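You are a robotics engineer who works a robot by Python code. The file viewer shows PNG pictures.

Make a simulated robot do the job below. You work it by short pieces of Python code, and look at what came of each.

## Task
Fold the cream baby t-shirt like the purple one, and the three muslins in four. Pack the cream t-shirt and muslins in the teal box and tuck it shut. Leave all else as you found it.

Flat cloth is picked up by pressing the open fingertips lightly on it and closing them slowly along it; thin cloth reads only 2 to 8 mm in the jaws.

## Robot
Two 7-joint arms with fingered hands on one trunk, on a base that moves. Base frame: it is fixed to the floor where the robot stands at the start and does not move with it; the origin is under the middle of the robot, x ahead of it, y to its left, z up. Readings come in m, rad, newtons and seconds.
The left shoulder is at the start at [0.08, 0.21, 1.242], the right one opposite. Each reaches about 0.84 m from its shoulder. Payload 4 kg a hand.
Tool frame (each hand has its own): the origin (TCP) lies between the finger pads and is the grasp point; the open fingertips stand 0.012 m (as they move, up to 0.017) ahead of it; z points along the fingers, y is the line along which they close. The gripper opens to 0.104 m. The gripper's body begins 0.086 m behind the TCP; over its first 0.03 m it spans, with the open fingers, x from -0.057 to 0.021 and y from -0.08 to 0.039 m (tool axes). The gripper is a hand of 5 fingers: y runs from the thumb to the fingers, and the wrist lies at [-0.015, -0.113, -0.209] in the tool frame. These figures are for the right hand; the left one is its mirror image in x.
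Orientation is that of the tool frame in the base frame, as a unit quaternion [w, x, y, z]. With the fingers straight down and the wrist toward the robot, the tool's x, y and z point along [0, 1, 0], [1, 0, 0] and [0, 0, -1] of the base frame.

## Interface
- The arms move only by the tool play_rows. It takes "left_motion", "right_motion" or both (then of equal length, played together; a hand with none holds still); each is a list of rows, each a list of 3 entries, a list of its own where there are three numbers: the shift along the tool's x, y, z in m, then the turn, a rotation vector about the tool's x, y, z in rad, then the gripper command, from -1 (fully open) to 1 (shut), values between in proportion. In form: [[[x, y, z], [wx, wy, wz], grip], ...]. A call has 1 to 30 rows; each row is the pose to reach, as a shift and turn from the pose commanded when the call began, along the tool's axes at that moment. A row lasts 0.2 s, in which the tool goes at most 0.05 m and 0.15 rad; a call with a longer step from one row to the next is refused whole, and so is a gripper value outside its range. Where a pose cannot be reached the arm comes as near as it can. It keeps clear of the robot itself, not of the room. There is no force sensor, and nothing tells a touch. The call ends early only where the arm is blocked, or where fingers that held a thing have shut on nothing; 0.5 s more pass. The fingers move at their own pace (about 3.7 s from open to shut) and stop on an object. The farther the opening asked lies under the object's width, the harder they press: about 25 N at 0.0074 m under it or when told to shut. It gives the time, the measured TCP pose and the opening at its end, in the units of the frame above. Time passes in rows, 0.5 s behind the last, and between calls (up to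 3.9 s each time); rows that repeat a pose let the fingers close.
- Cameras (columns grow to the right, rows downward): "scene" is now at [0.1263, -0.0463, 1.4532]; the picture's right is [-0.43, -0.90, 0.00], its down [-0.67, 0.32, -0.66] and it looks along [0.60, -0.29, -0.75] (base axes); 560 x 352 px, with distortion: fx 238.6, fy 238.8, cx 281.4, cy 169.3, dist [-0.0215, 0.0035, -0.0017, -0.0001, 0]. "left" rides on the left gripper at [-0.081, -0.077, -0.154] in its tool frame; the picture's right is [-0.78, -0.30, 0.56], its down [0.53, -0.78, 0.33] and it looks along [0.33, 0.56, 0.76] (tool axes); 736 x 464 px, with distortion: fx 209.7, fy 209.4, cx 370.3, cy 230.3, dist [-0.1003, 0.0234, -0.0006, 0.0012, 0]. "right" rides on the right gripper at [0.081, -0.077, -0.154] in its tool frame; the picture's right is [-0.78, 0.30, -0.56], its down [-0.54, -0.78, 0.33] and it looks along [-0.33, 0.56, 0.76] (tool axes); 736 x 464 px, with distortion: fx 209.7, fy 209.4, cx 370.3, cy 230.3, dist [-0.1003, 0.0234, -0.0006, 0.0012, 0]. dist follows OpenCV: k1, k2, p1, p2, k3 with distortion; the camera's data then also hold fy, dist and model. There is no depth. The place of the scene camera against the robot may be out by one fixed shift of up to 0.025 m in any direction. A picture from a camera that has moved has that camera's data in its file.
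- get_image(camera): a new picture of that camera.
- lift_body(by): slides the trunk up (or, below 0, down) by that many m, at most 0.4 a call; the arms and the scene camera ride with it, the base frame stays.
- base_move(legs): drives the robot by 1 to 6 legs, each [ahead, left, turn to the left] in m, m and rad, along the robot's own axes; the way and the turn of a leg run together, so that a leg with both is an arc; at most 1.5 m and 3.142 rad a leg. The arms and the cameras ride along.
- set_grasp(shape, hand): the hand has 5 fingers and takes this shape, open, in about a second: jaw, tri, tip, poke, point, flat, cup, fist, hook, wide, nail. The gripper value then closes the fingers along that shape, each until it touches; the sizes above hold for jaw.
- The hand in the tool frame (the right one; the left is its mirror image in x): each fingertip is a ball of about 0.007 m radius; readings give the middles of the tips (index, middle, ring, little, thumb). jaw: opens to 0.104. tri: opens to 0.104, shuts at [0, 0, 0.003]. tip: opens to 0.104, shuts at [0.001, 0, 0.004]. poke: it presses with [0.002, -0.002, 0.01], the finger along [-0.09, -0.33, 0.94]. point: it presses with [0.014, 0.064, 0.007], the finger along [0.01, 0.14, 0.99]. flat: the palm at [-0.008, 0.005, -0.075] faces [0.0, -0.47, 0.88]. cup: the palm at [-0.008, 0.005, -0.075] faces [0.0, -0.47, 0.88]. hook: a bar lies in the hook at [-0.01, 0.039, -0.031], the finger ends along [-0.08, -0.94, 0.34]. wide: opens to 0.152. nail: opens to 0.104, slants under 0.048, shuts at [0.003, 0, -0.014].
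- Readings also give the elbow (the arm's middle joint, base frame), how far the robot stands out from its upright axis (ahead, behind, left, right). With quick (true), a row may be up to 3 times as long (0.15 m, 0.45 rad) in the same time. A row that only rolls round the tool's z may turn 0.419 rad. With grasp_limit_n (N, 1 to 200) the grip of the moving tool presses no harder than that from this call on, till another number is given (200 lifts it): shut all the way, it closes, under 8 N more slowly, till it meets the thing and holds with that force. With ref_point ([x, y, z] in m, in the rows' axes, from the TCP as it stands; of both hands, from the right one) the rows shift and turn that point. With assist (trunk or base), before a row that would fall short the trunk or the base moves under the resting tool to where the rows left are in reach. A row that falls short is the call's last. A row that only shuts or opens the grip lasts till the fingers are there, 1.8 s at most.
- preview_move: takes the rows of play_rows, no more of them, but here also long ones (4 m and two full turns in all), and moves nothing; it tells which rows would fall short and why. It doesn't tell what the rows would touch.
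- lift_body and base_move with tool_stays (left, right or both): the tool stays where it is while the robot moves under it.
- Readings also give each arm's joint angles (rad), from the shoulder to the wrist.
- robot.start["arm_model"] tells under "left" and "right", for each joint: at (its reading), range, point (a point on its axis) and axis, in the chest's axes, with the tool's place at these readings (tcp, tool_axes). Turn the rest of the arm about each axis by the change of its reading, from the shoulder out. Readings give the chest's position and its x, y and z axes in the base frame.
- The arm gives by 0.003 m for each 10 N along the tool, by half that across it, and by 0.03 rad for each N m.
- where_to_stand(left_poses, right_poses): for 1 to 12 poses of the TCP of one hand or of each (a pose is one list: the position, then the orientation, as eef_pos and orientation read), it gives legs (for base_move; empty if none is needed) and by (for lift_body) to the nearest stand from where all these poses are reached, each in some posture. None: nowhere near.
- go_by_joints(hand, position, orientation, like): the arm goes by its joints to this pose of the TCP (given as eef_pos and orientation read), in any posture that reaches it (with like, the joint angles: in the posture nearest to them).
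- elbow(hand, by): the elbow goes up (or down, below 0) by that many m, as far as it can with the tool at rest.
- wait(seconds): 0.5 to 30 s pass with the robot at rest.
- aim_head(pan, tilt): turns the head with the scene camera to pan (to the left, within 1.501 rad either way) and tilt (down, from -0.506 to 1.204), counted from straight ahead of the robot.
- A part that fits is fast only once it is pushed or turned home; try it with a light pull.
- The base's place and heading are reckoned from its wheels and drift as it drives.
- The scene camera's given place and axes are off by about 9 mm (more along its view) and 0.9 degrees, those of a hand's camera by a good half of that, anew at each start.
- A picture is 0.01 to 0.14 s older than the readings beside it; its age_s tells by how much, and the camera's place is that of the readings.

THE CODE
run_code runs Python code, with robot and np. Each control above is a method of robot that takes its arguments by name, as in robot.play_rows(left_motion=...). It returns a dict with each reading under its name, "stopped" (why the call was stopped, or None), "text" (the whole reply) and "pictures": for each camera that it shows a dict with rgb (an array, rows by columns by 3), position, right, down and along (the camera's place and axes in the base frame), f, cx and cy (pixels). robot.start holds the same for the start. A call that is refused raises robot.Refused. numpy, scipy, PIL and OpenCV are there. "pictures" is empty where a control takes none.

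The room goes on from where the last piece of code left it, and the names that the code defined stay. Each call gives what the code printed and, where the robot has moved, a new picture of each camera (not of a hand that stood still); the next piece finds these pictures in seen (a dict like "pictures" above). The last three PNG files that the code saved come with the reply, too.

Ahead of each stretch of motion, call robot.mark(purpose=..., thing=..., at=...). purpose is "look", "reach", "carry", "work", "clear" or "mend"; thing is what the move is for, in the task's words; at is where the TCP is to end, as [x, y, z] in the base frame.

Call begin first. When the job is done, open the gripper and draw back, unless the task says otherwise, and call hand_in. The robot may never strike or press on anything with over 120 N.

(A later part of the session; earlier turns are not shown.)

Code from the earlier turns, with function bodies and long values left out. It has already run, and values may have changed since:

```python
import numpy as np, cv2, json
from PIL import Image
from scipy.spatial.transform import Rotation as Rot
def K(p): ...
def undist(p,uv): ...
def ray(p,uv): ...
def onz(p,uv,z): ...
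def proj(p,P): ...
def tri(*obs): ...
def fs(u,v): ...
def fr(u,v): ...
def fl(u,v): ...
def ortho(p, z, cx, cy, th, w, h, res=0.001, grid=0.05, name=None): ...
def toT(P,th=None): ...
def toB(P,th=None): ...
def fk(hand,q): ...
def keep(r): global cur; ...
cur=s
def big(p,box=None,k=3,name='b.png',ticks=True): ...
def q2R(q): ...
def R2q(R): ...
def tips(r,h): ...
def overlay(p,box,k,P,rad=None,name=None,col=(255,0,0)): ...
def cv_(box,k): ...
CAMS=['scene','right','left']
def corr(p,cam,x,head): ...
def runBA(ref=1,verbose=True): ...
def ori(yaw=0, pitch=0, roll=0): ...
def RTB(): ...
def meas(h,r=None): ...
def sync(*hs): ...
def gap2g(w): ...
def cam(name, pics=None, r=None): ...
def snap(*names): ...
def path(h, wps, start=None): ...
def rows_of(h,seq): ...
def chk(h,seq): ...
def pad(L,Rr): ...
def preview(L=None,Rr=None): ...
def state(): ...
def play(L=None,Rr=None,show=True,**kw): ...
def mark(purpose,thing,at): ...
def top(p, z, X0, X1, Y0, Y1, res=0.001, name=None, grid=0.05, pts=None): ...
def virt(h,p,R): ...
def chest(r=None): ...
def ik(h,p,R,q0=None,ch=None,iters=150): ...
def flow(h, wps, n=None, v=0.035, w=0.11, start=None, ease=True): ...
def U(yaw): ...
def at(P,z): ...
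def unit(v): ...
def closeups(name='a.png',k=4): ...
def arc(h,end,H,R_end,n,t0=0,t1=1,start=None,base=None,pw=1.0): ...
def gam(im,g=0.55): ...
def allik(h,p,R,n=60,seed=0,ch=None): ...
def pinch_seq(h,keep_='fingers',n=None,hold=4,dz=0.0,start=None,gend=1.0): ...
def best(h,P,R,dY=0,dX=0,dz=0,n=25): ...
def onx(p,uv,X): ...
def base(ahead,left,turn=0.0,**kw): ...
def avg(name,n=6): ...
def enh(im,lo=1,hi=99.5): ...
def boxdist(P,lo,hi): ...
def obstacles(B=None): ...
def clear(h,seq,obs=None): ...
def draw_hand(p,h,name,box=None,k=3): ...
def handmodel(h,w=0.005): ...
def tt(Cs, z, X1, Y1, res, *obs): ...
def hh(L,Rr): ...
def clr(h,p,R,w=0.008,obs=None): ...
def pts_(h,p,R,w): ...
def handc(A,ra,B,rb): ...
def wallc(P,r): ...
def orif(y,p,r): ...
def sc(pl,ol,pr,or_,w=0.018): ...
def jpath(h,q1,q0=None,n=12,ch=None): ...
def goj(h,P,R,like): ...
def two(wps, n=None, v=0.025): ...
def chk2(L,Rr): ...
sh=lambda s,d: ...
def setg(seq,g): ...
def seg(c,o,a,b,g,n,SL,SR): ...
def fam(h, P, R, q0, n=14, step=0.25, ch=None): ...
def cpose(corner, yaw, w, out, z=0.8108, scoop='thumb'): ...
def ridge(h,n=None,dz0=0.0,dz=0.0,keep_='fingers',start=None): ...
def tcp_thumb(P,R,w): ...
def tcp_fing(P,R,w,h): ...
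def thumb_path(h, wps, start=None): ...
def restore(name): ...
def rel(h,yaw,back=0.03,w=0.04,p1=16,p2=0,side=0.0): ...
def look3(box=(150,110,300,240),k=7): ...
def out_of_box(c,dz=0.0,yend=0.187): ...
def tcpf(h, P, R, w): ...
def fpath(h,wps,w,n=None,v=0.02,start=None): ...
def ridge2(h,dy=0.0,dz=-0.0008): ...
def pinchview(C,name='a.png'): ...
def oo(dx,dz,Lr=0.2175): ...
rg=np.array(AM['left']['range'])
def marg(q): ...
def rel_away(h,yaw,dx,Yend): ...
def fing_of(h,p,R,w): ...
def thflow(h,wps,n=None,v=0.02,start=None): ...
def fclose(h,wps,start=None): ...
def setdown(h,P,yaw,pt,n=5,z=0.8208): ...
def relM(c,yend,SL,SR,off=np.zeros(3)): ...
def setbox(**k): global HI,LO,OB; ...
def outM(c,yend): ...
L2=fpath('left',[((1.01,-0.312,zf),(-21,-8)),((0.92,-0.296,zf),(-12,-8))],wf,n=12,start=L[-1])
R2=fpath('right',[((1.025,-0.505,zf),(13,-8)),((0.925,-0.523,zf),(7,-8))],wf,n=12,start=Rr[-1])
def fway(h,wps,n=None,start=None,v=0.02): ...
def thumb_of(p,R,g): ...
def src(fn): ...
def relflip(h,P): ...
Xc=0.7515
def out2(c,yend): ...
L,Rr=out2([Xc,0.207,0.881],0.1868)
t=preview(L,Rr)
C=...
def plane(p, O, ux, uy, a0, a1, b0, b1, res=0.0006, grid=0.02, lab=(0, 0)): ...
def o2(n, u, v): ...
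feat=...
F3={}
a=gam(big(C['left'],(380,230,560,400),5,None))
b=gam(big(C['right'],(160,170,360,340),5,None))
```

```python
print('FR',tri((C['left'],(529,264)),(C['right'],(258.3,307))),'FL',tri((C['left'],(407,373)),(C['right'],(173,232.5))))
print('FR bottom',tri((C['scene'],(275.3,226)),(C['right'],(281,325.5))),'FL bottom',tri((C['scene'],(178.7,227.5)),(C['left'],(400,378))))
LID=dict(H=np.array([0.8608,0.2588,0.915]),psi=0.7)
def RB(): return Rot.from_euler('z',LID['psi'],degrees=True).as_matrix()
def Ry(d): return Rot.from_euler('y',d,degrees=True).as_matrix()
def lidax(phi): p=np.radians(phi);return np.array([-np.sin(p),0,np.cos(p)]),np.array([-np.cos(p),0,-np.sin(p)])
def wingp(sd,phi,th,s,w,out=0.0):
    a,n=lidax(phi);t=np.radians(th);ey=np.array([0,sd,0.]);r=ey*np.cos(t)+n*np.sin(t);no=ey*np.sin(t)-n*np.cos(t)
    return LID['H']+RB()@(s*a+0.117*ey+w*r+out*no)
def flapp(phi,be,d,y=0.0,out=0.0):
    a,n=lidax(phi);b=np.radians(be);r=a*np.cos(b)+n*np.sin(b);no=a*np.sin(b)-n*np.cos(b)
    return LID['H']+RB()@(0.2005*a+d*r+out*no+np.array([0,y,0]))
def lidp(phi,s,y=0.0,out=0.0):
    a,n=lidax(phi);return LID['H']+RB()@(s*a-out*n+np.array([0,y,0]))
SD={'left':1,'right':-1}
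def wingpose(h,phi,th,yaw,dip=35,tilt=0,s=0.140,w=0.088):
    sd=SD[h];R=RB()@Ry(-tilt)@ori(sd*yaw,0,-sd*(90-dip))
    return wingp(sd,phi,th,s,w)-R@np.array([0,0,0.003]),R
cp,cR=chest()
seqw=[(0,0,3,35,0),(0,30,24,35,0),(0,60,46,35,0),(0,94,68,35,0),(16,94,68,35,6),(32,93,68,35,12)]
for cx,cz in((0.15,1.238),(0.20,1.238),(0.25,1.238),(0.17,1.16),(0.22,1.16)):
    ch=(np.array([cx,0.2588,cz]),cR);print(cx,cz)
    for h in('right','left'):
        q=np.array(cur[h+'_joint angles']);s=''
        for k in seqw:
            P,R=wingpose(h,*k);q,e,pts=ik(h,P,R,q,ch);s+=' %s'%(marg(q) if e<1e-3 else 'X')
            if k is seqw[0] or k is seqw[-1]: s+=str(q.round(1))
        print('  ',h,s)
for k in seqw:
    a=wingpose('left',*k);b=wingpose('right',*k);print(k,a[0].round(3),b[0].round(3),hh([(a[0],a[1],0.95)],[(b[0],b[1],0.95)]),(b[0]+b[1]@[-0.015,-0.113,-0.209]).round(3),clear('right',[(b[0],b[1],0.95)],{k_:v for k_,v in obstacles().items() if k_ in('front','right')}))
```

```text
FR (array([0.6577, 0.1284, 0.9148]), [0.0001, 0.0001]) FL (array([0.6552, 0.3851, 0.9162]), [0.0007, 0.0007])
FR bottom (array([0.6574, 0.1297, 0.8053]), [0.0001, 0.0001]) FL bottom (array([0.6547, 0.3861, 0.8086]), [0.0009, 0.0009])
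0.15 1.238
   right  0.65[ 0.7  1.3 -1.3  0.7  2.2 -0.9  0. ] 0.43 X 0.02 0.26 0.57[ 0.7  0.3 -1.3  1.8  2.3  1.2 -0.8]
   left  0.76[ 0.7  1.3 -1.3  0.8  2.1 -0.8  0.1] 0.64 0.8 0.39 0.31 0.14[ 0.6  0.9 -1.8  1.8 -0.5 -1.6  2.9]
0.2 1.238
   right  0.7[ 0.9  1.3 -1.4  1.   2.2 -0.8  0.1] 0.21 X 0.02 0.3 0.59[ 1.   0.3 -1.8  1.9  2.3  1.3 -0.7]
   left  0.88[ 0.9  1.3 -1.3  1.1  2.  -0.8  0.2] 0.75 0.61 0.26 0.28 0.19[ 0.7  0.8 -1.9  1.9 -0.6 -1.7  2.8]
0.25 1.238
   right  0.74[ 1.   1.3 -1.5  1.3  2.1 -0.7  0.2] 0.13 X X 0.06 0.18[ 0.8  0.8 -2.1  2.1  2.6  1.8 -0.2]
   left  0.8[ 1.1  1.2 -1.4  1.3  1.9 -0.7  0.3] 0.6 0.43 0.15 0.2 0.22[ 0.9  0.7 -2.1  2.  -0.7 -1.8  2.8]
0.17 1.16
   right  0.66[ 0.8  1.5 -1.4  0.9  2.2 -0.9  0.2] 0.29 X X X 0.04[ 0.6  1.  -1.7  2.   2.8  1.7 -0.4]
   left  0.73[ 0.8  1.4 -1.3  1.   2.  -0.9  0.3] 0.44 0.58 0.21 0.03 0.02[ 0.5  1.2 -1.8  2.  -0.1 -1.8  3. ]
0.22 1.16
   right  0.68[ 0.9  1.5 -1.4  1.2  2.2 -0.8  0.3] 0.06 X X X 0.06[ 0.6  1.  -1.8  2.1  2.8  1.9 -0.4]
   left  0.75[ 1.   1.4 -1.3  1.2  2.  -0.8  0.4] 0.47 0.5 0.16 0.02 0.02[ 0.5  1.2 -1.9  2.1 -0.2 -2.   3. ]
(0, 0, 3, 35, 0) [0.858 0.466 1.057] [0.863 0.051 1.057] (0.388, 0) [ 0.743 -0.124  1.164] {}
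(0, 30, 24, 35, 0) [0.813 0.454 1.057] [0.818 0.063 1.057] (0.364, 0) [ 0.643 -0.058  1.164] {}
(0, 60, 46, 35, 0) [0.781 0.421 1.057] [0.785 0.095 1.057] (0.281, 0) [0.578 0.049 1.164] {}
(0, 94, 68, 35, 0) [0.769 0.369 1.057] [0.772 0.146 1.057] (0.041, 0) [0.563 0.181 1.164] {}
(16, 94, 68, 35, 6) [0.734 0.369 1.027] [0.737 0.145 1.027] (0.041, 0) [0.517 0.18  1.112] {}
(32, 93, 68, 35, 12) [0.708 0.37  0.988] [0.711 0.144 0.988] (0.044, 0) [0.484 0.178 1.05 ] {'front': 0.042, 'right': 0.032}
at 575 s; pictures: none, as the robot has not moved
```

```python
def interp(keys,n):
    K=np.array(keys,float);out=[]
    for i in range(len(K)-1):
        for t in np.arange(n)/n: out.append(K[i]+(K[i+1]-K[i])*t)
    return out+[K[-1]]
def track(h,poses,q,ch,centre=0.15):
    ms=[];mid=rg.mean(1);hw=(rg[:,1]-rg[:,0])/2;Q=[]
    for P,R in poses:
        q,e,pts=ik(h,P,R,q,ch)
        if centre:
            t_,Rr_,pp,axs=fk(h,q);J=np.vstack([np.cross(axs,t_-pp).T,axs.T]);v=np.linalg.svd(J)[2][-1]
            g=-(((q-mid)/hw)**5/hw)@v;q,e,pts=ik(h,P,R,q+v*np.clip(g*centre*3,-0.08,0.08),ch)
        ms.append(marg(q) if e<1e-3 else -1);Q.append(q.round(2))
    return ms,Q,pts
for dip in(20,35,50):
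  for cx,cz in((0.14,1.238),(0.20,1.238),(0.17,1.32)):
    ch=(np.array([cx,0.2588,cz]),cR);ks_=[(a,b,c,dip,e) for a,b,c,d,e in seqw]
    for h in('right','left'):
        ms,Q,pts=track(h,[wingpose(h,*k) for k in interp(ks_,6)],np.array(cur[h+'_joint angles']),ch)
        print(dip,cx,cz,h,min(ms),ms[::6],Q[18],Q[-1],pts[3].round(2))
```

```text
20 0.14 1.238 right -1 [0.43, 0.9, -1, 0.32, 0.62, 0.9] [ 0.3   0.53 -0.89  1.68  2.54  1.19 -0.83] [ 0.43  0.05 -0.91  1.67  1.85  0.77 -0.42] [0.21 0.03 0.94]
20 0.14 1.238 left 0.26 [0.56, 0.86, 0.84, 0.65, 0.53, 0.26] [ 0.3   0.54 -0.92  1.69 -0.62 -1.25  2.35] [ 0.42  0.06 -0.93  1.67 -1.31 -0.84  2.74] [0.22 0.49 0.94]
20 0.2 1.238 right -1 [0.55, 0.72, -1, 0.33, 0.65, 0.45] [ 0.57  0.52 -1.28  1.89  2.54  1.36 -0.73] [ 1.22  0.4  -2.12  1.83  2.    1.21 -0.22] [ 0.3  -0.08  0.97]
20 0.2 1.238 left 0.25 [0.69, 0.67, 0.62, 0.67, 0.6, 0.25] [ 0.43  0.4  -1.08  1.89 -0.71 -1.32  2.32] [ 0.56 -0.28 -0.94  1.82 -1.57 -0.65  2.75] [0.19 0.43 0.95]
20 0.17 1.32 right 0.07 [0.47, 0.82, 0.18, 0.12, 0.52, 0.56] [ 0.61  0.94 -1.81  1.64  2.75  1.4  -0.1 ] [ 0.93  0.48 -2.    1.49  2.01  1.25  0.1 ] [ 0.32 -0.08  1.06]
20 0.17 1.32 left -1 [0.58, 0.78, 0.88, 0.54, 0.3, -1] [ 0.31  0.26 -0.88  1.64 -0.88 -1.03  2.46] [ 0.3  -0.1  -0.75  1.54 -1.57 -0.75  2.98] [0.2  0.47 1.02]
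35 0.14 1.238 right 0.46 [0.59, 0.64, 0.86, 0.46, 0.53, 0.51] [ 0.44  1.02 -1.31  1.65 -0.05 -1.55  2.43] [ 0.68  0.45 -1.46  1.76 -0.74 -1.28  2.49] [ 0.3  -0.05  0.97]
35 0.14 1.238 left 0.42 [0.69, 0.77, 0.85, 0.42, 0.5, 0.53] [ 0.41  0.97 -1.25  1.65 -0.11 -1.59  2.4 ] [ 0.63  0.4  -1.39  1.76 -0.79 -1.3   2.47] [0.3  0.55 0.96]
35 0.2 1.238 right 0.32 [0.72, 0.65, 0.64, 0.32, 0.45, 0.54] [ 0.5   0.88 -1.33  1.87 -0.17 -1.69  2.38] [ 1.05  0.32 -1.85  1.93 -0.88 -1.31  2.46] [ 0.31 -0.05  0.96]
35 0.2 1.238 left 0.29 [0.89, 0.74, 0.61, 0.29, 0.44, 0.58] [ 0.45  0.82 -1.27  1.87 -0.24 -1.72  2.34] [ 1.08  0.23 -1.84  1.93 -0.95 -1.3   2.43] [0.3  0.54 0.95]
35 0.17 1.32 right 0.51 [0.67, 0.75, 0.86, 0.64, 0.66, 0.51] [ 0.43  0.55 -1.14  1.66 -0.46 -1.36  2.28] [ 0.74 -0.09 -1.16  1.63 -1.22 -0.79  2.49] [0.21 0.06 1.02]
35 0.17 1.32 left 0.47 [0.77, 0.84, 0.84, 0.61, 0.65, 0.47] [ 0.39  0.53 -1.11  1.66 -0.5  -1.39  2.29] [ 0.65 -0.06 -1.12  1.63 -1.23 -0.87  2.53] [0.22 0.47 1.02]
50 0.14 1.238 right 0.33 [0.69, 0.53, 0.64, 0.4, 0.34, 0.35] [ 0.39  1.43 -1.53  1.53  0.51 -1.61  2.51] [ 0.53  0.98 -1.64  1.76 -0.12 -1.66  2.61] [ 0.42 -0.1   1.07]
50 0.14 1.238 left 0.28 [0.74, 0.65, 0.74, 0.33, 0.28, 0.31] [ 0.38  1.36 -1.46  1.53  0.44 -1.68  2.47] [ 0.51  0.93 -1.59  1.76 -0.17 -1.7   2.58] [0.42 0.6  1.06]
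50 0.2 1.238 right 0.17 [0.68, 0.52, 0.7, 0.23, 0.17, 0.2] [ 0.45  1.36 -1.51  1.76  0.46 -1.78  2.56] [ 0.6   0.9  -1.74  1.95 -0.22 -1.8   2.63] [ 0.46 -0.1   1.06]
50 0.2 1.238 left 0.11 [0.76, 0.69, 0.69, 0.16, 0.12, 0.17] [ 0.43  1.29 -1.45  1.76  0.38 -1.85  2.52] [ 0.58  0.84 -1.7   1.94 -0.28 -1.84  2.58] [0.46 0.61 1.04]
50 0.17 1.32 right 0.38 [0.83, 0.73, 0.9, 0.38, 0.41, 0.54] [ 0.43  1.02 -1.43  1.58  0.1  -1.63  2.41] [ 0.69  0.5  -1.61  1.69 -0.58 -1.44  2.47] [ 0.34 -0.06  1.06]
50 0.17 1.32 left 0.34 [0.9, 0.9, 0.84, 0.34, 0.39, 0.57] [ 0.39  0.93 -1.34  1.58  0.   -1.67  2.35] [ 0.65  0.41 -1.52  1.68 -0.66 -1.43  2.41] [0.33 0.56 1.04]
at 575 s; pictures: none, as the robot has not moved
```

```python
mark('reach','teal box, side wings of the lid',(0.863,0.051,1.057))
r=keep(robot.lift_body(by=0.06));sync()
cp,cR=chest();d=cR.T@np.array([0.165-cp[0],0.2588-cp[1],0]);print(d)
base(float(d[0]),float(d[1]),tool_stays='both')
C={n:avg(n,4) for n in CAMS}
for n,nm in zip(CAMS,'abc'):
    Image.fromarray(plane(C[n],(0.862,0,0),(0,1,0),(0,0,1),0.51,0.0,0.88,1.22,res=0.0004)).save(nm+'.png')
```

```text
[-0.1658  0.147  -0.0002]
left T [0.7298 0.3844 1.1103] err mm [0. 0. 0.] rot [0. 0. 0.] gap 0.04 q [0.96, 1.363, -1.475, 1.534, 1.714, -0.787, 0.34] elb [0.4  0.72 1.24]
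right T [ 0.7395 -0.0049  1.1097] err mm [0. 0. 0.] rot [0. 0. 0.] gap 0.0403 q [1.098, 1.419, -1.471, 1.246, 2.087, -0.993, -0.129] elb [ 0.36 -0.22  1.25]
t 581.8 chest [0.166  0.2589 1.2983]
[0.2502, 0.1822, -0.384]
at 582 s; pictures: scene, right, left, a.png, b.png, c.png
```

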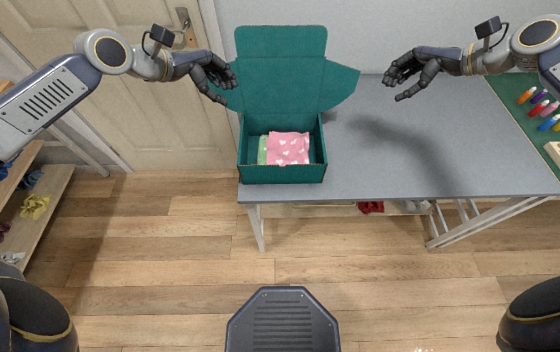

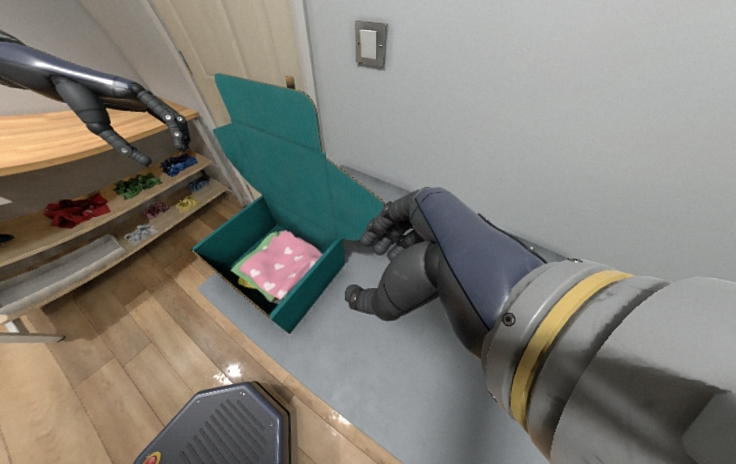

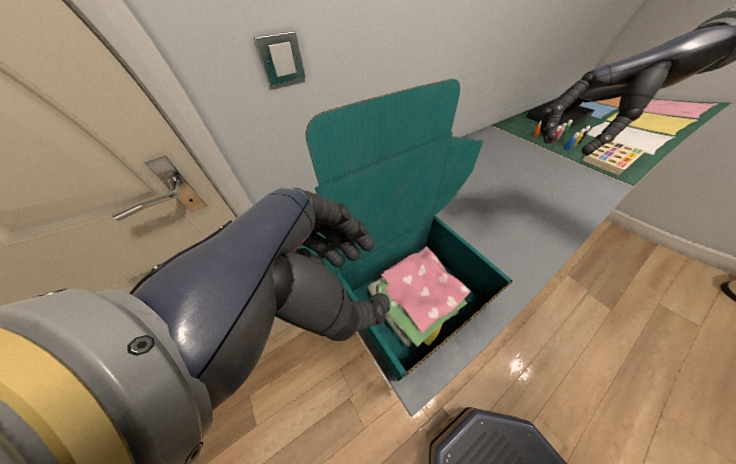

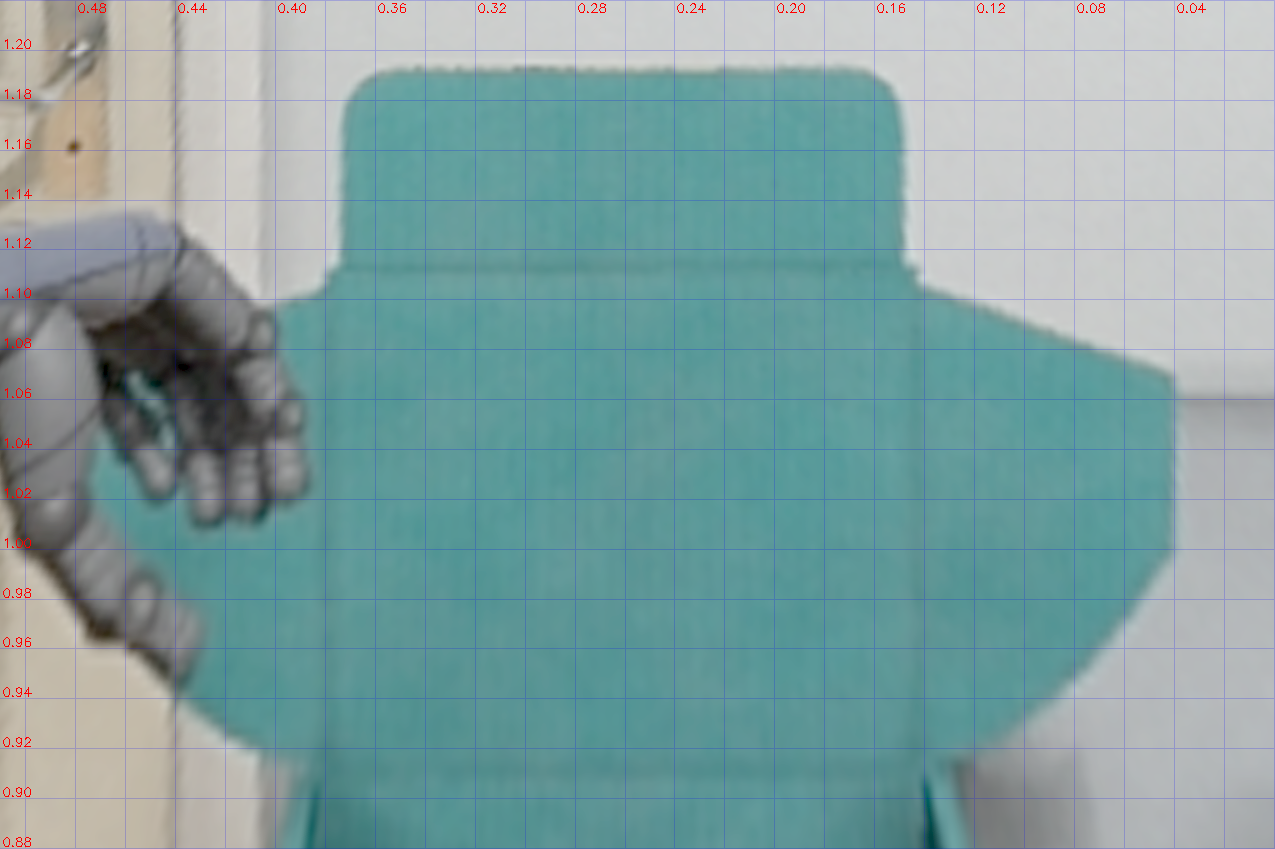

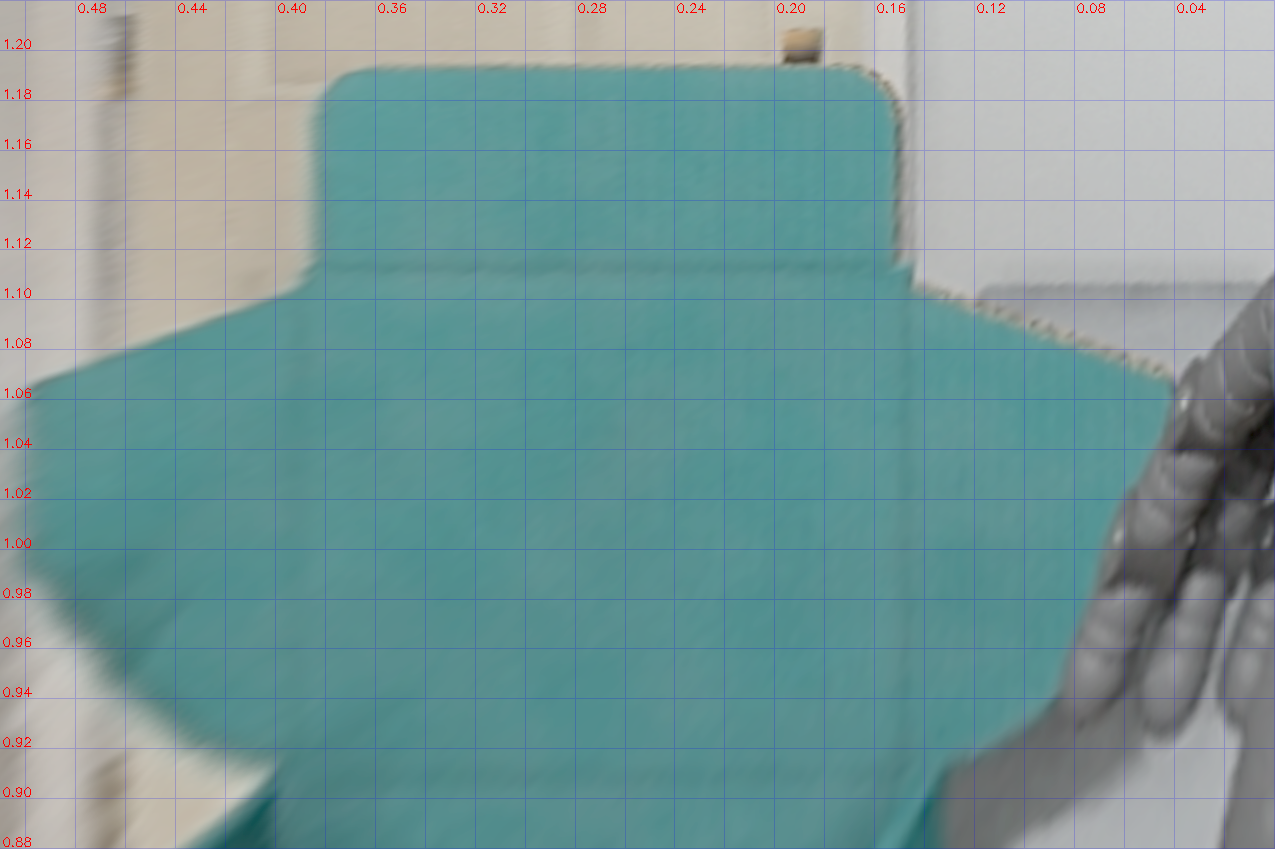

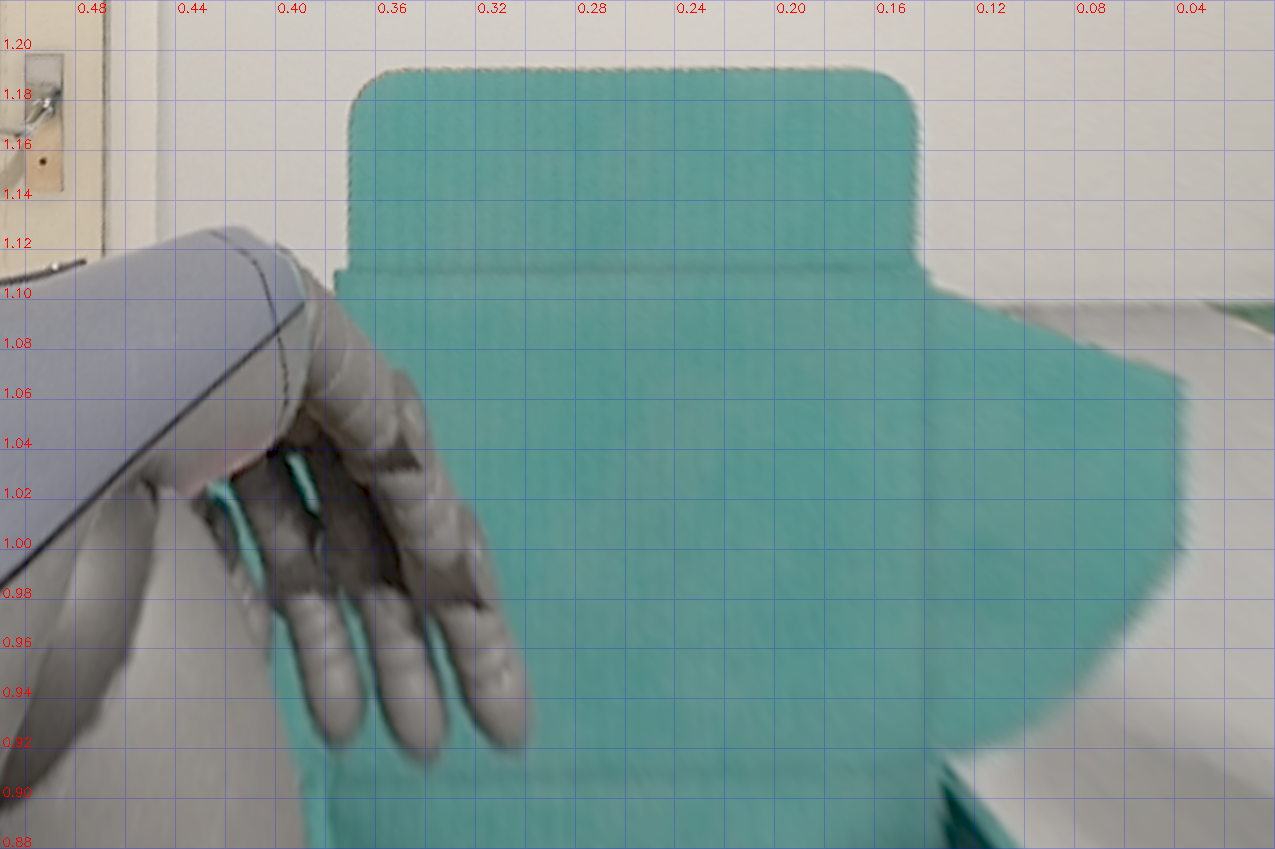

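```python
feat={'lidTR':dict(scene=(918,267),right=(911,265),left=(928,270)),'lidTL':dict(scene=(330,269),right=(303,268),left=(335,270)),'wingR top':dict(scene=(1174,377),right=(1172,378),left=(1185,380))}
for k,d in feat.items():
    P,e=tri(*[o2(n,*uv) for n,uv in d.items() if n!='scene']);print(k,P.round(4),e,(P-F3[k]).round(4))
LID['H']=np.array([0.8597,0.2595,0.915])
WOUT=[(0,0.002),(0.015,0.003),(0.04,0.013),(0.06,0.029),(0.08,0.053),(0.103,0.087),(0.103,0.156),(0,0.191)]
from matplotlib.path import Path as _MP
def _wing_grid():
    g=np.array([(w,s) for w in np.arange(0,0.104,0.004) for s in np.arange(0,0.2,0.004)]);c=np.array(WOUT,np.float32)
    g=g[[cv2.pointPolygonTest((c*1000).reshape(-1,1,2),(float(a*1000),float(b*1000)),False)>=0 for a,b in g]]
    return np.vstack([g,np.array(interp(WOUT,12))])
WG=_wing_grid()
def card(phi,thL,thR,be):
    out={}
    for nm,sd,th in(('wingL',1,thL),('wingR',-1,thR)):
        O=wingp(sd,phi,th,0,0);out[nm]=O+np.outer(WG[:,1],wingp(sd,phi,th,1,0)-O)+np.outer(WG[:,0],wingp(sd,phi,th,0,1)-O)
    O=lidp(phi,0);ey=lidp(phi,0,1)-O;S,Y=np.meshgrid(np.linspace(0,0.2005,41),np.linspace(-0.117,0.117,48));out['lid']=O+np.outer(S.ravel(),lidp(phi,1)-O)+np.outer(Y.ravel(),ey)
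    O=flapp(phi,be,0);S,Y=np.meshgrid(np.linspace(0,0.078,20),np.linspace(-0.1115,0.1115,46));out['flap']=O+np.outer(S.ravel(),flapp(phi,be,1)-O)+np.outer(Y.ravel(),ey)
    return out
from scipy.spatial import cKDTree
def cclear(h,seq,cd,skip=()):
    res={}
    for k,Pp in cd.items():
        if k in skip: continue
        T=cKDTree(Pp);m=(9,0)
        for i,(p,R,g) in enumerate(seq):
            S=handmodel(h,max(0.004,(1-g)/2*0.104));d=(T.query(p+S[:,:3]@R.T)[0]-S[:,3]).min()-0.0015
            if d<m[0]: m=(round(float(d),3),i)
        if m[0]<0.04: res[k]=m
    return res
g30=gap2g(0.03)
PLw,RLw=wingpose('left',0,0,3);PRw,RRw=wingpose('right',0,0,3)
L=flow('left',[(np.array([0.79,0.485,1.108]),ori(-4,2,-50),gap2g(0.036)),(PLw-RLw[:,2]*0.042,RLw,g30),(PLw,None,None)],n=15)
Rr=flow('right',[(np.array([0.81,-0.002,1.10]),ori(4,2,50),gap2g(0.036)),(PRw-RRw[:,2]*0.042,RRw,g30),(PRw,None,None)],n=15)
cd=card(0,0,0,0);print(cclear('left',L,cd),cclear('right',Rr,cd))
def wingseq(h,keys,n,g=1.0):
    K=np.array(keys,float);u=np.arange(1,n+1)/n;u=0.55*u+0.45*(3*u*u-2*u**3)
    Pk=[wingpose(h,*k)[0] for k in K];t=np.concatenate([[0],np.cumsum(np.linalg.norm(np.diff(Pk,axis=0),axis=1))])
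    return [(*wingpose(h,*[np.interp(x*t[-1],t,K[:,j]) for j in range(K.shape[1])]),g) for x in u]
L2=wingseq('left',seqw[:4],14);R2=wingseq('right',seqw[:4],14);L3=wingseq('left',seqw[3:],8);R3=wingseq('right',seqw[3:],8)
t=preview(L+L2+L3,Rr+R2+R3)
```

```text
lidTR [0.8592 0.1433 1.1152] [0.0009, 0.0009] [-0.002   0.0014 -0.0001]
lidTL [0.8565 0.3773 1.1168] [0.0005, 0.0005] [-0.0012  0.0015  0.0009]
wingR top [0.8599 0.0403 1.0705] [0.0004, 0.0004] [-0.0017  0.0014 -0.0001]
Traceback (most recent call last):
  File "code249", line 6, in <module>
    from matplotlib.path import Path as _MP
ModuleNotFoundError: No module named 'matplotlib'
at 582 s; pictures: none, as the robot has not moved
```

```python
LID['H']=np.array([0.8594,0.2602,0.915])
def _wing_grid():
    g=np.array([(w,s) for w in np.arange(0,0.104,0.004) for s in np.arange(0,0.2,0.004)]);c=np.array(WOUT,np.float32)
    g=g[[cv2.pointPolygonTest((c*1000).reshape(-1,1,2),(float(a*1000),float(b*1000)),False)>=0 for a,b in g]]
    return np.vstack([g,np.array(interp(WOUT,12))])
WG=_wing_grid()
def card(phi,thL,thR,be):
    out={}
    for nm,sd,th in(('wingL',1,thL),('wingR',-1,thR)):
        O=wingp(sd,phi,th,0,0);out[nm]=O+np.outer(WG[:,1],wingp(sd,phi,th,1,0)-O)+np.outer(WG[:,0],wingp(sd,phi,th,0,1)-O)
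    O=lidp(phi,0);ey=lidp(phi,0,1)-O;S,Y=np.meshgrid(np.linspace(0,0.2005,41),np.linspace(-0.117,0.117,48));out['lid']=O+np.outer(S.ravel(),lidp(phi,1)-O)+np.outer(Y.ravel(),ey)
    O=flapp(phi,be,0);S,Y=np.meshgrid(np.linspace(0,0.078,20),np.linspace(-0.1115,0.1115,46));out['flap']=O+np.outer(S.ravel(),flapp(phi,be,1)-O)+np.outer(Y.ravel(),ey)
    return out
from scipy.spatial import cKDTree
def cclear(h,seq,cd,skip=()):
    res={}
    for k,Pp in cd.items():
        if k in skip: continue
        T=cKDTree(Pp);m=(9,0)
        for i,(p,R,g) in enumerate(seq):
            S=handmodel(h,max(0.004,(1-g)/2*0.104));d=(T.query(p+S[:,:3]@R.T)[0]-S[:,3]).min()-0.0015
            if d<m[0]: m=(round(float(d),3),i)
        if m[0]<0.04: res[k]=m
    return res
g30=gap2g(0.03)
PLw,RLw=wingpose('left',0,0,3);PRw,RRw=wingpose('right',0,0,3)
L=flow('left',[(np.array([0.79,0.485,1.108]),ori(-4,2,-50),gap2g(0.036)),(PLw-RLw[:,2]*0.042,RLw,g30),(PLw,None,None)],n=15)
Rr=flow('right',[(np.array([0.81,-0.002,1.10]),ori(4,2,50),gap2g(0.036)),(PRw-RRw[:,2]*0.042,RRw,g30),(PRw,None,None)],n=15)
cd=card(0,0,0,0);print(cclear('left',L,cd),cclear('right',Rr,cd))
def wingseq(h,keys,n,g=1.0):
    K=np.array(keys,float);u=np.arange(1,n+1)/n;u=0.55*u+0.45*(3*u*u-2*u**3)
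    Pk=[wingpose(h,*k)[0] for k in K];t=np.concatenate([[0],np.cumsum(np.linalg.norm(np.diff(Pk,axis=0),axis=1))])
    return [(*wingpose(h,*[np.interp(x*t[-1],t,K[:,j]) for j in range(K.shape[1])]),g) for x in u]
L2=wingseq('left',seqw[:4],14);R2=wingseq('right',seqw[:4],14);L3=wingseq('left',seqw[3:],8);R3=wingseq('right',seqw[3:],8)
t=preview(L+L2+L3,Rr+R2+R3)
```

```text
{'wingL': (0.013, 14)} {'wingR': (0.013, 12)}
left max step [0.023 0.105] rows 37
right max step [0.019 0.105] rows 37
every row is in reach
left fingertips at the last pose, as now bent (base frame): [[0.818, 0.091, 0.994], [0.813, 0.097, 0.979], [0.807, 0.105, 0.965], [0.797, 0.119, 0.957], [0.778, 0.055, 0.986]]
right fingertips at the last pose, as now bent (base frame): [[0.717, -0.161, 0.995], [0.71, -0.162, 0.98], [0.7, -0.164, 0.966], [0.683, -0.167, 0.957], [0.714, -0.107, 0.986]]
at 582 s; pictures: scene
```

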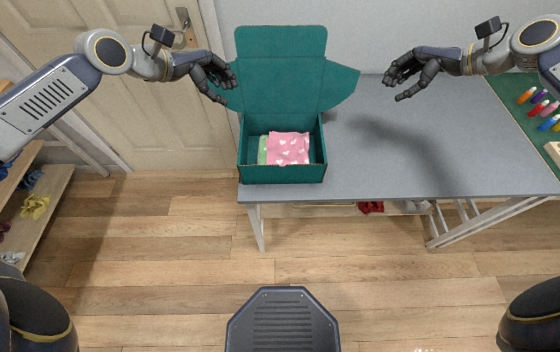

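```python
play(L,Rr);C={n:avg(n,3) for n in CAMS}
def cardov(p,box,k,phi,thL,thR,be,name=None):
    P=[wingp(sd,phi,th,s,w) for sd,th in((1,thL),(-1,thR)) for w,s in WOUT]+[flapp(phi,be,d,y) for d in(0,0.078) for y in(-0.1115,0.1115)]
    P+=[LID['H']+RB()@np.array([x,y,z]) for x,z in((-0.2045,0.001),(-0.2045,-0.114),(0,0.001)) for y in(-0.1285,0.1285)]
    o_=overlay(p,box,k,np.array(P));o_=gam(o_)
    if name: Image.fromarray(o_).save(name)
    return o_
cardov(C['scene'],(180,10,400,200),5,0,0,0,0,'a.png')
Image.fromarray(np.hstack([gam(big(C['left'],(280,150,480,350),4,None)),gam(big(C['right'],(260,150,460,350),4,None))])).save('b.png')
```

```text
left T [0.8569 0.468  1.0564] err mm [ 0.2  0.4 -0.3] rot [ 0.001 -0.002  0.002] gap 0.0295 q [0.75, 1.15, -1.234, 0.838, 1.995, -0.819, 0.014] elb [0.43 0.67 1.17]
right T [0.8617 0.053  1.0571] err mm [-0.1  0.2  0.4] rot [ 0.002 -0.004 -0.001] gap 0.0313 q [0.721, 1.223, -1.367, 0.775, 2.19, -0.798, -0.068] elb [ 0.44 -0.15  1.19]
t 585.8 chest [0.1666 0.2593 1.2985]
at 586 s; pictures: scene, right, left, a.png, b.png
```

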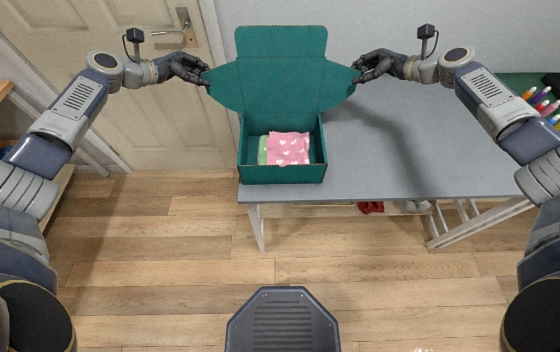

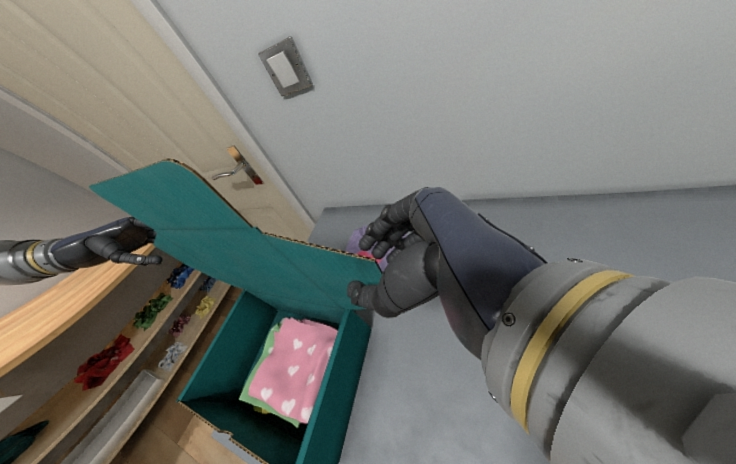

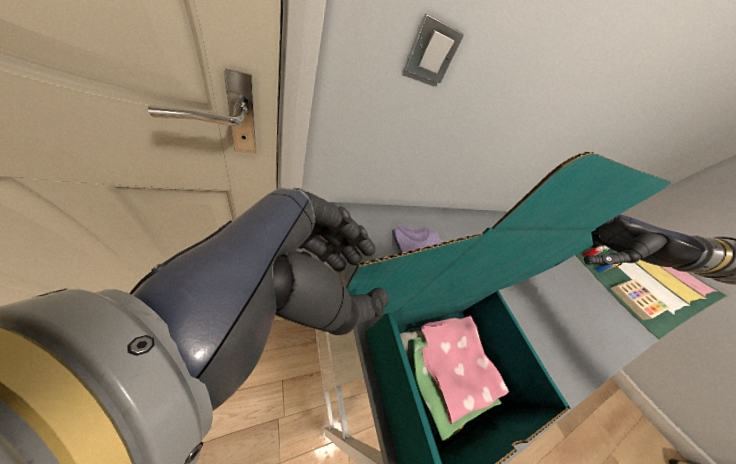

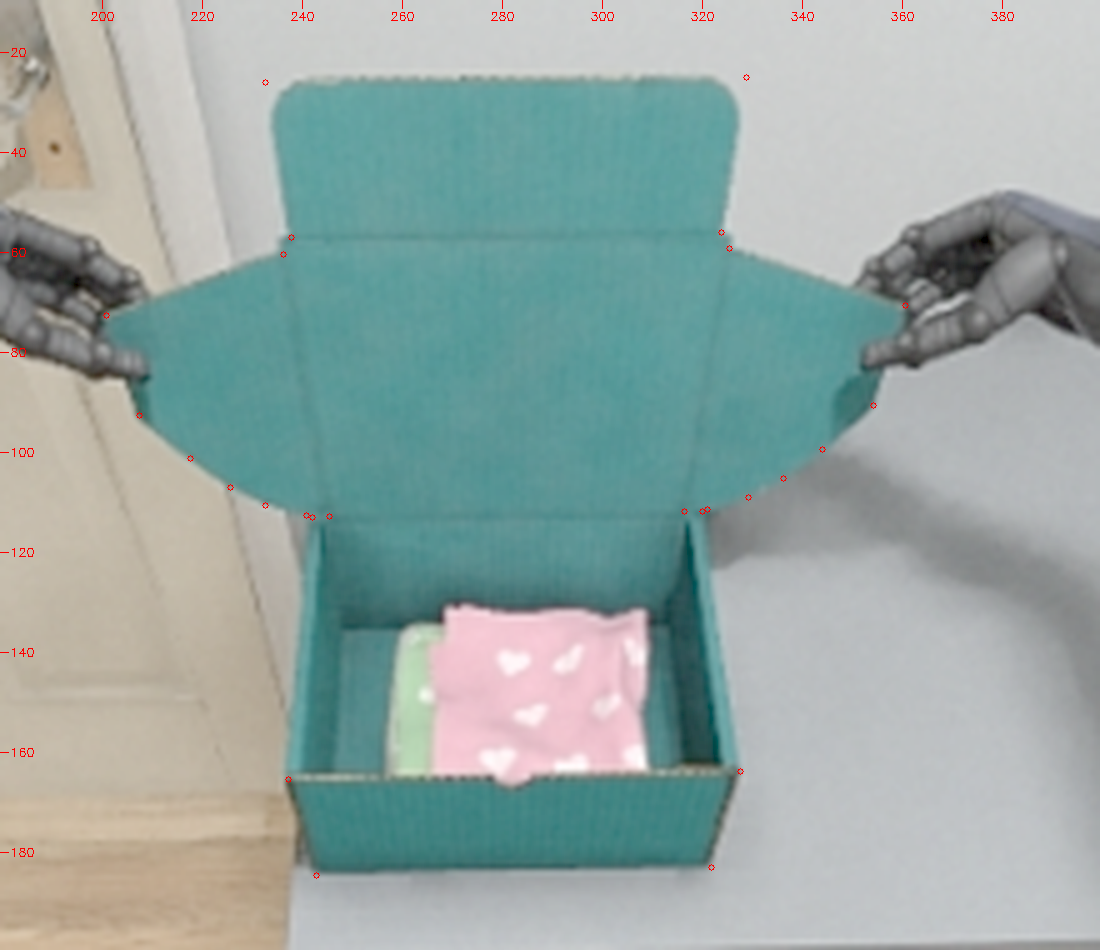

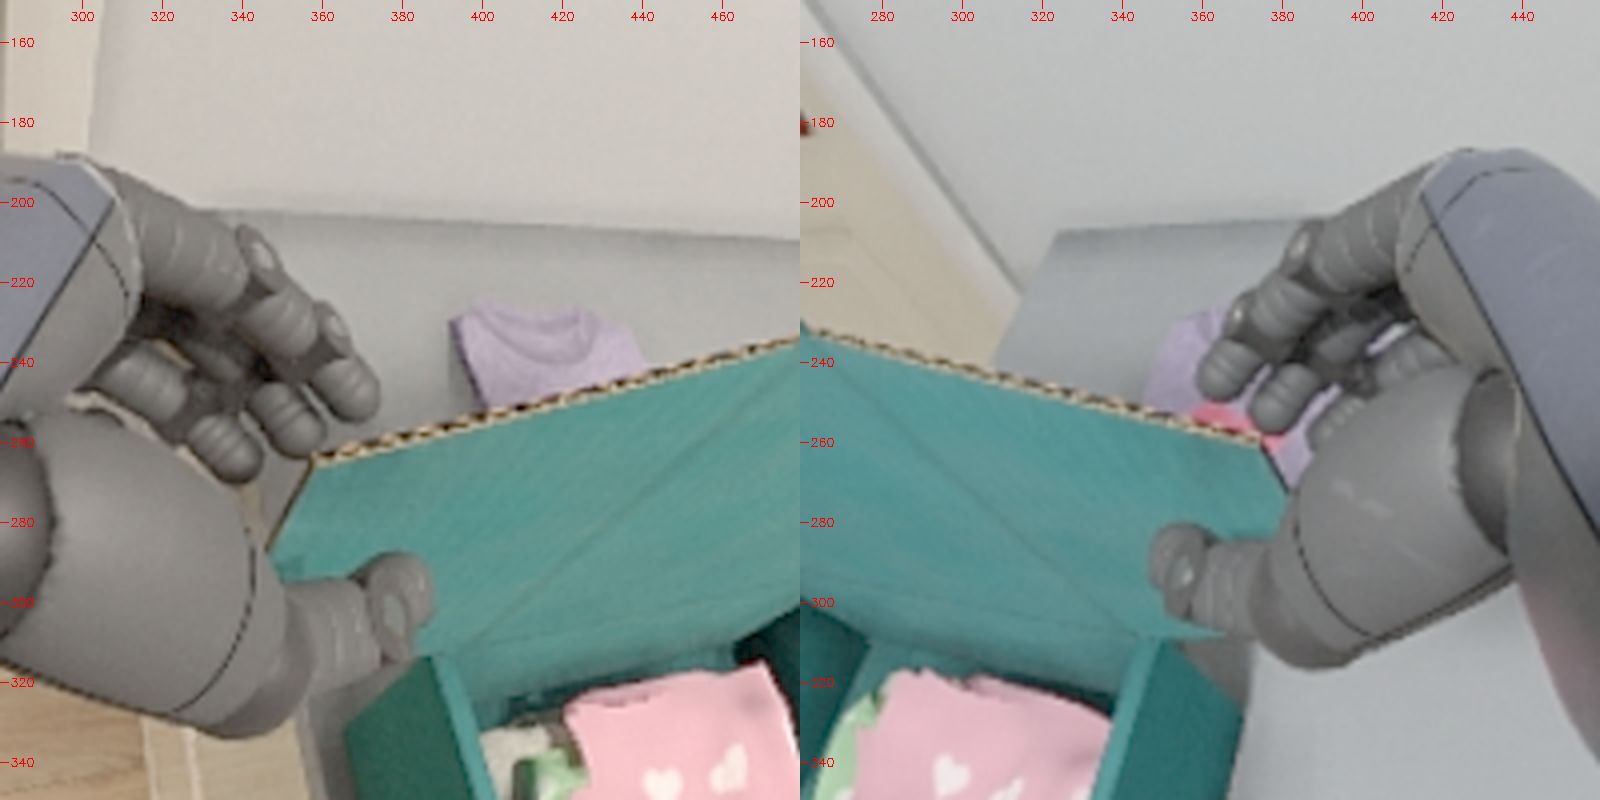

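```python
L=path('left',[(None,None,gap2g(0.012),3),(None,None,1.0,2),(None,None,1.0,1)]);Rr=path('right',[(None,None,gap2g(0.012),3),(None,None,1.0,2),(None,None,1.0,1)])
mark('work','teal box, fold the side wings in',wingpose('right',0,94,68)[0]);play(L,Rr,grasp_limit_n=5);C={n:avg(n,3) for n in CAMS}
cardov(C['scene'],(180,10,400,200),5,0,0,0,0,'a.png')
Image.fromarray(np.hstack([gam(big(C['left'],(280,150,480,350),4,None)),gam(big(C['right'],(260,150,460,350),4,None))])).save('b.png')
print(cur['left_fingertips'],cur['right_fingertips'])
```

```text
left T [0.8571 0.4688 1.057 ] err mm [0.4 1.1 0.3] rot [ 0.001 -0.002  0.002] gap 0.0065 q [0.756, 1.164, -1.262, 0.838, 2.028, -0.808, 0.007] elb [0.43 0.67 1.17]
right T [0.8616 0.0529 1.0571] err mm [-0.2  0.2  0.4] rot [-0.001 -0.003 -0.002] gap 0.0053 q [0.723, 1.225, -1.367, 0.777, 2.19, -0.799, -0.068] elb [ 0.44 -0.15  1.19]
t 590.3 chest [0.1667 0.2595 1.2981]
[[-0.0055, 0.0088, 0.0033], [0.0111, 0.0116, 0.0029], [0.0278, 0.0079, -0.0003], [0.0427, 0.0087, -0.0124], [0.0, -0.006, 0.0017]] [[0.0057, 0.0072, 0.0035], [-0.0105, 0.0086, 0.0028], [-0.0278, 0.0072, 0.0006], [-0.0421, 0.0062, -0.0125], [0.0014, -0.0076, 0.0014]]
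at 590 s; pictures: scene, right, left, a.png, b.png
```

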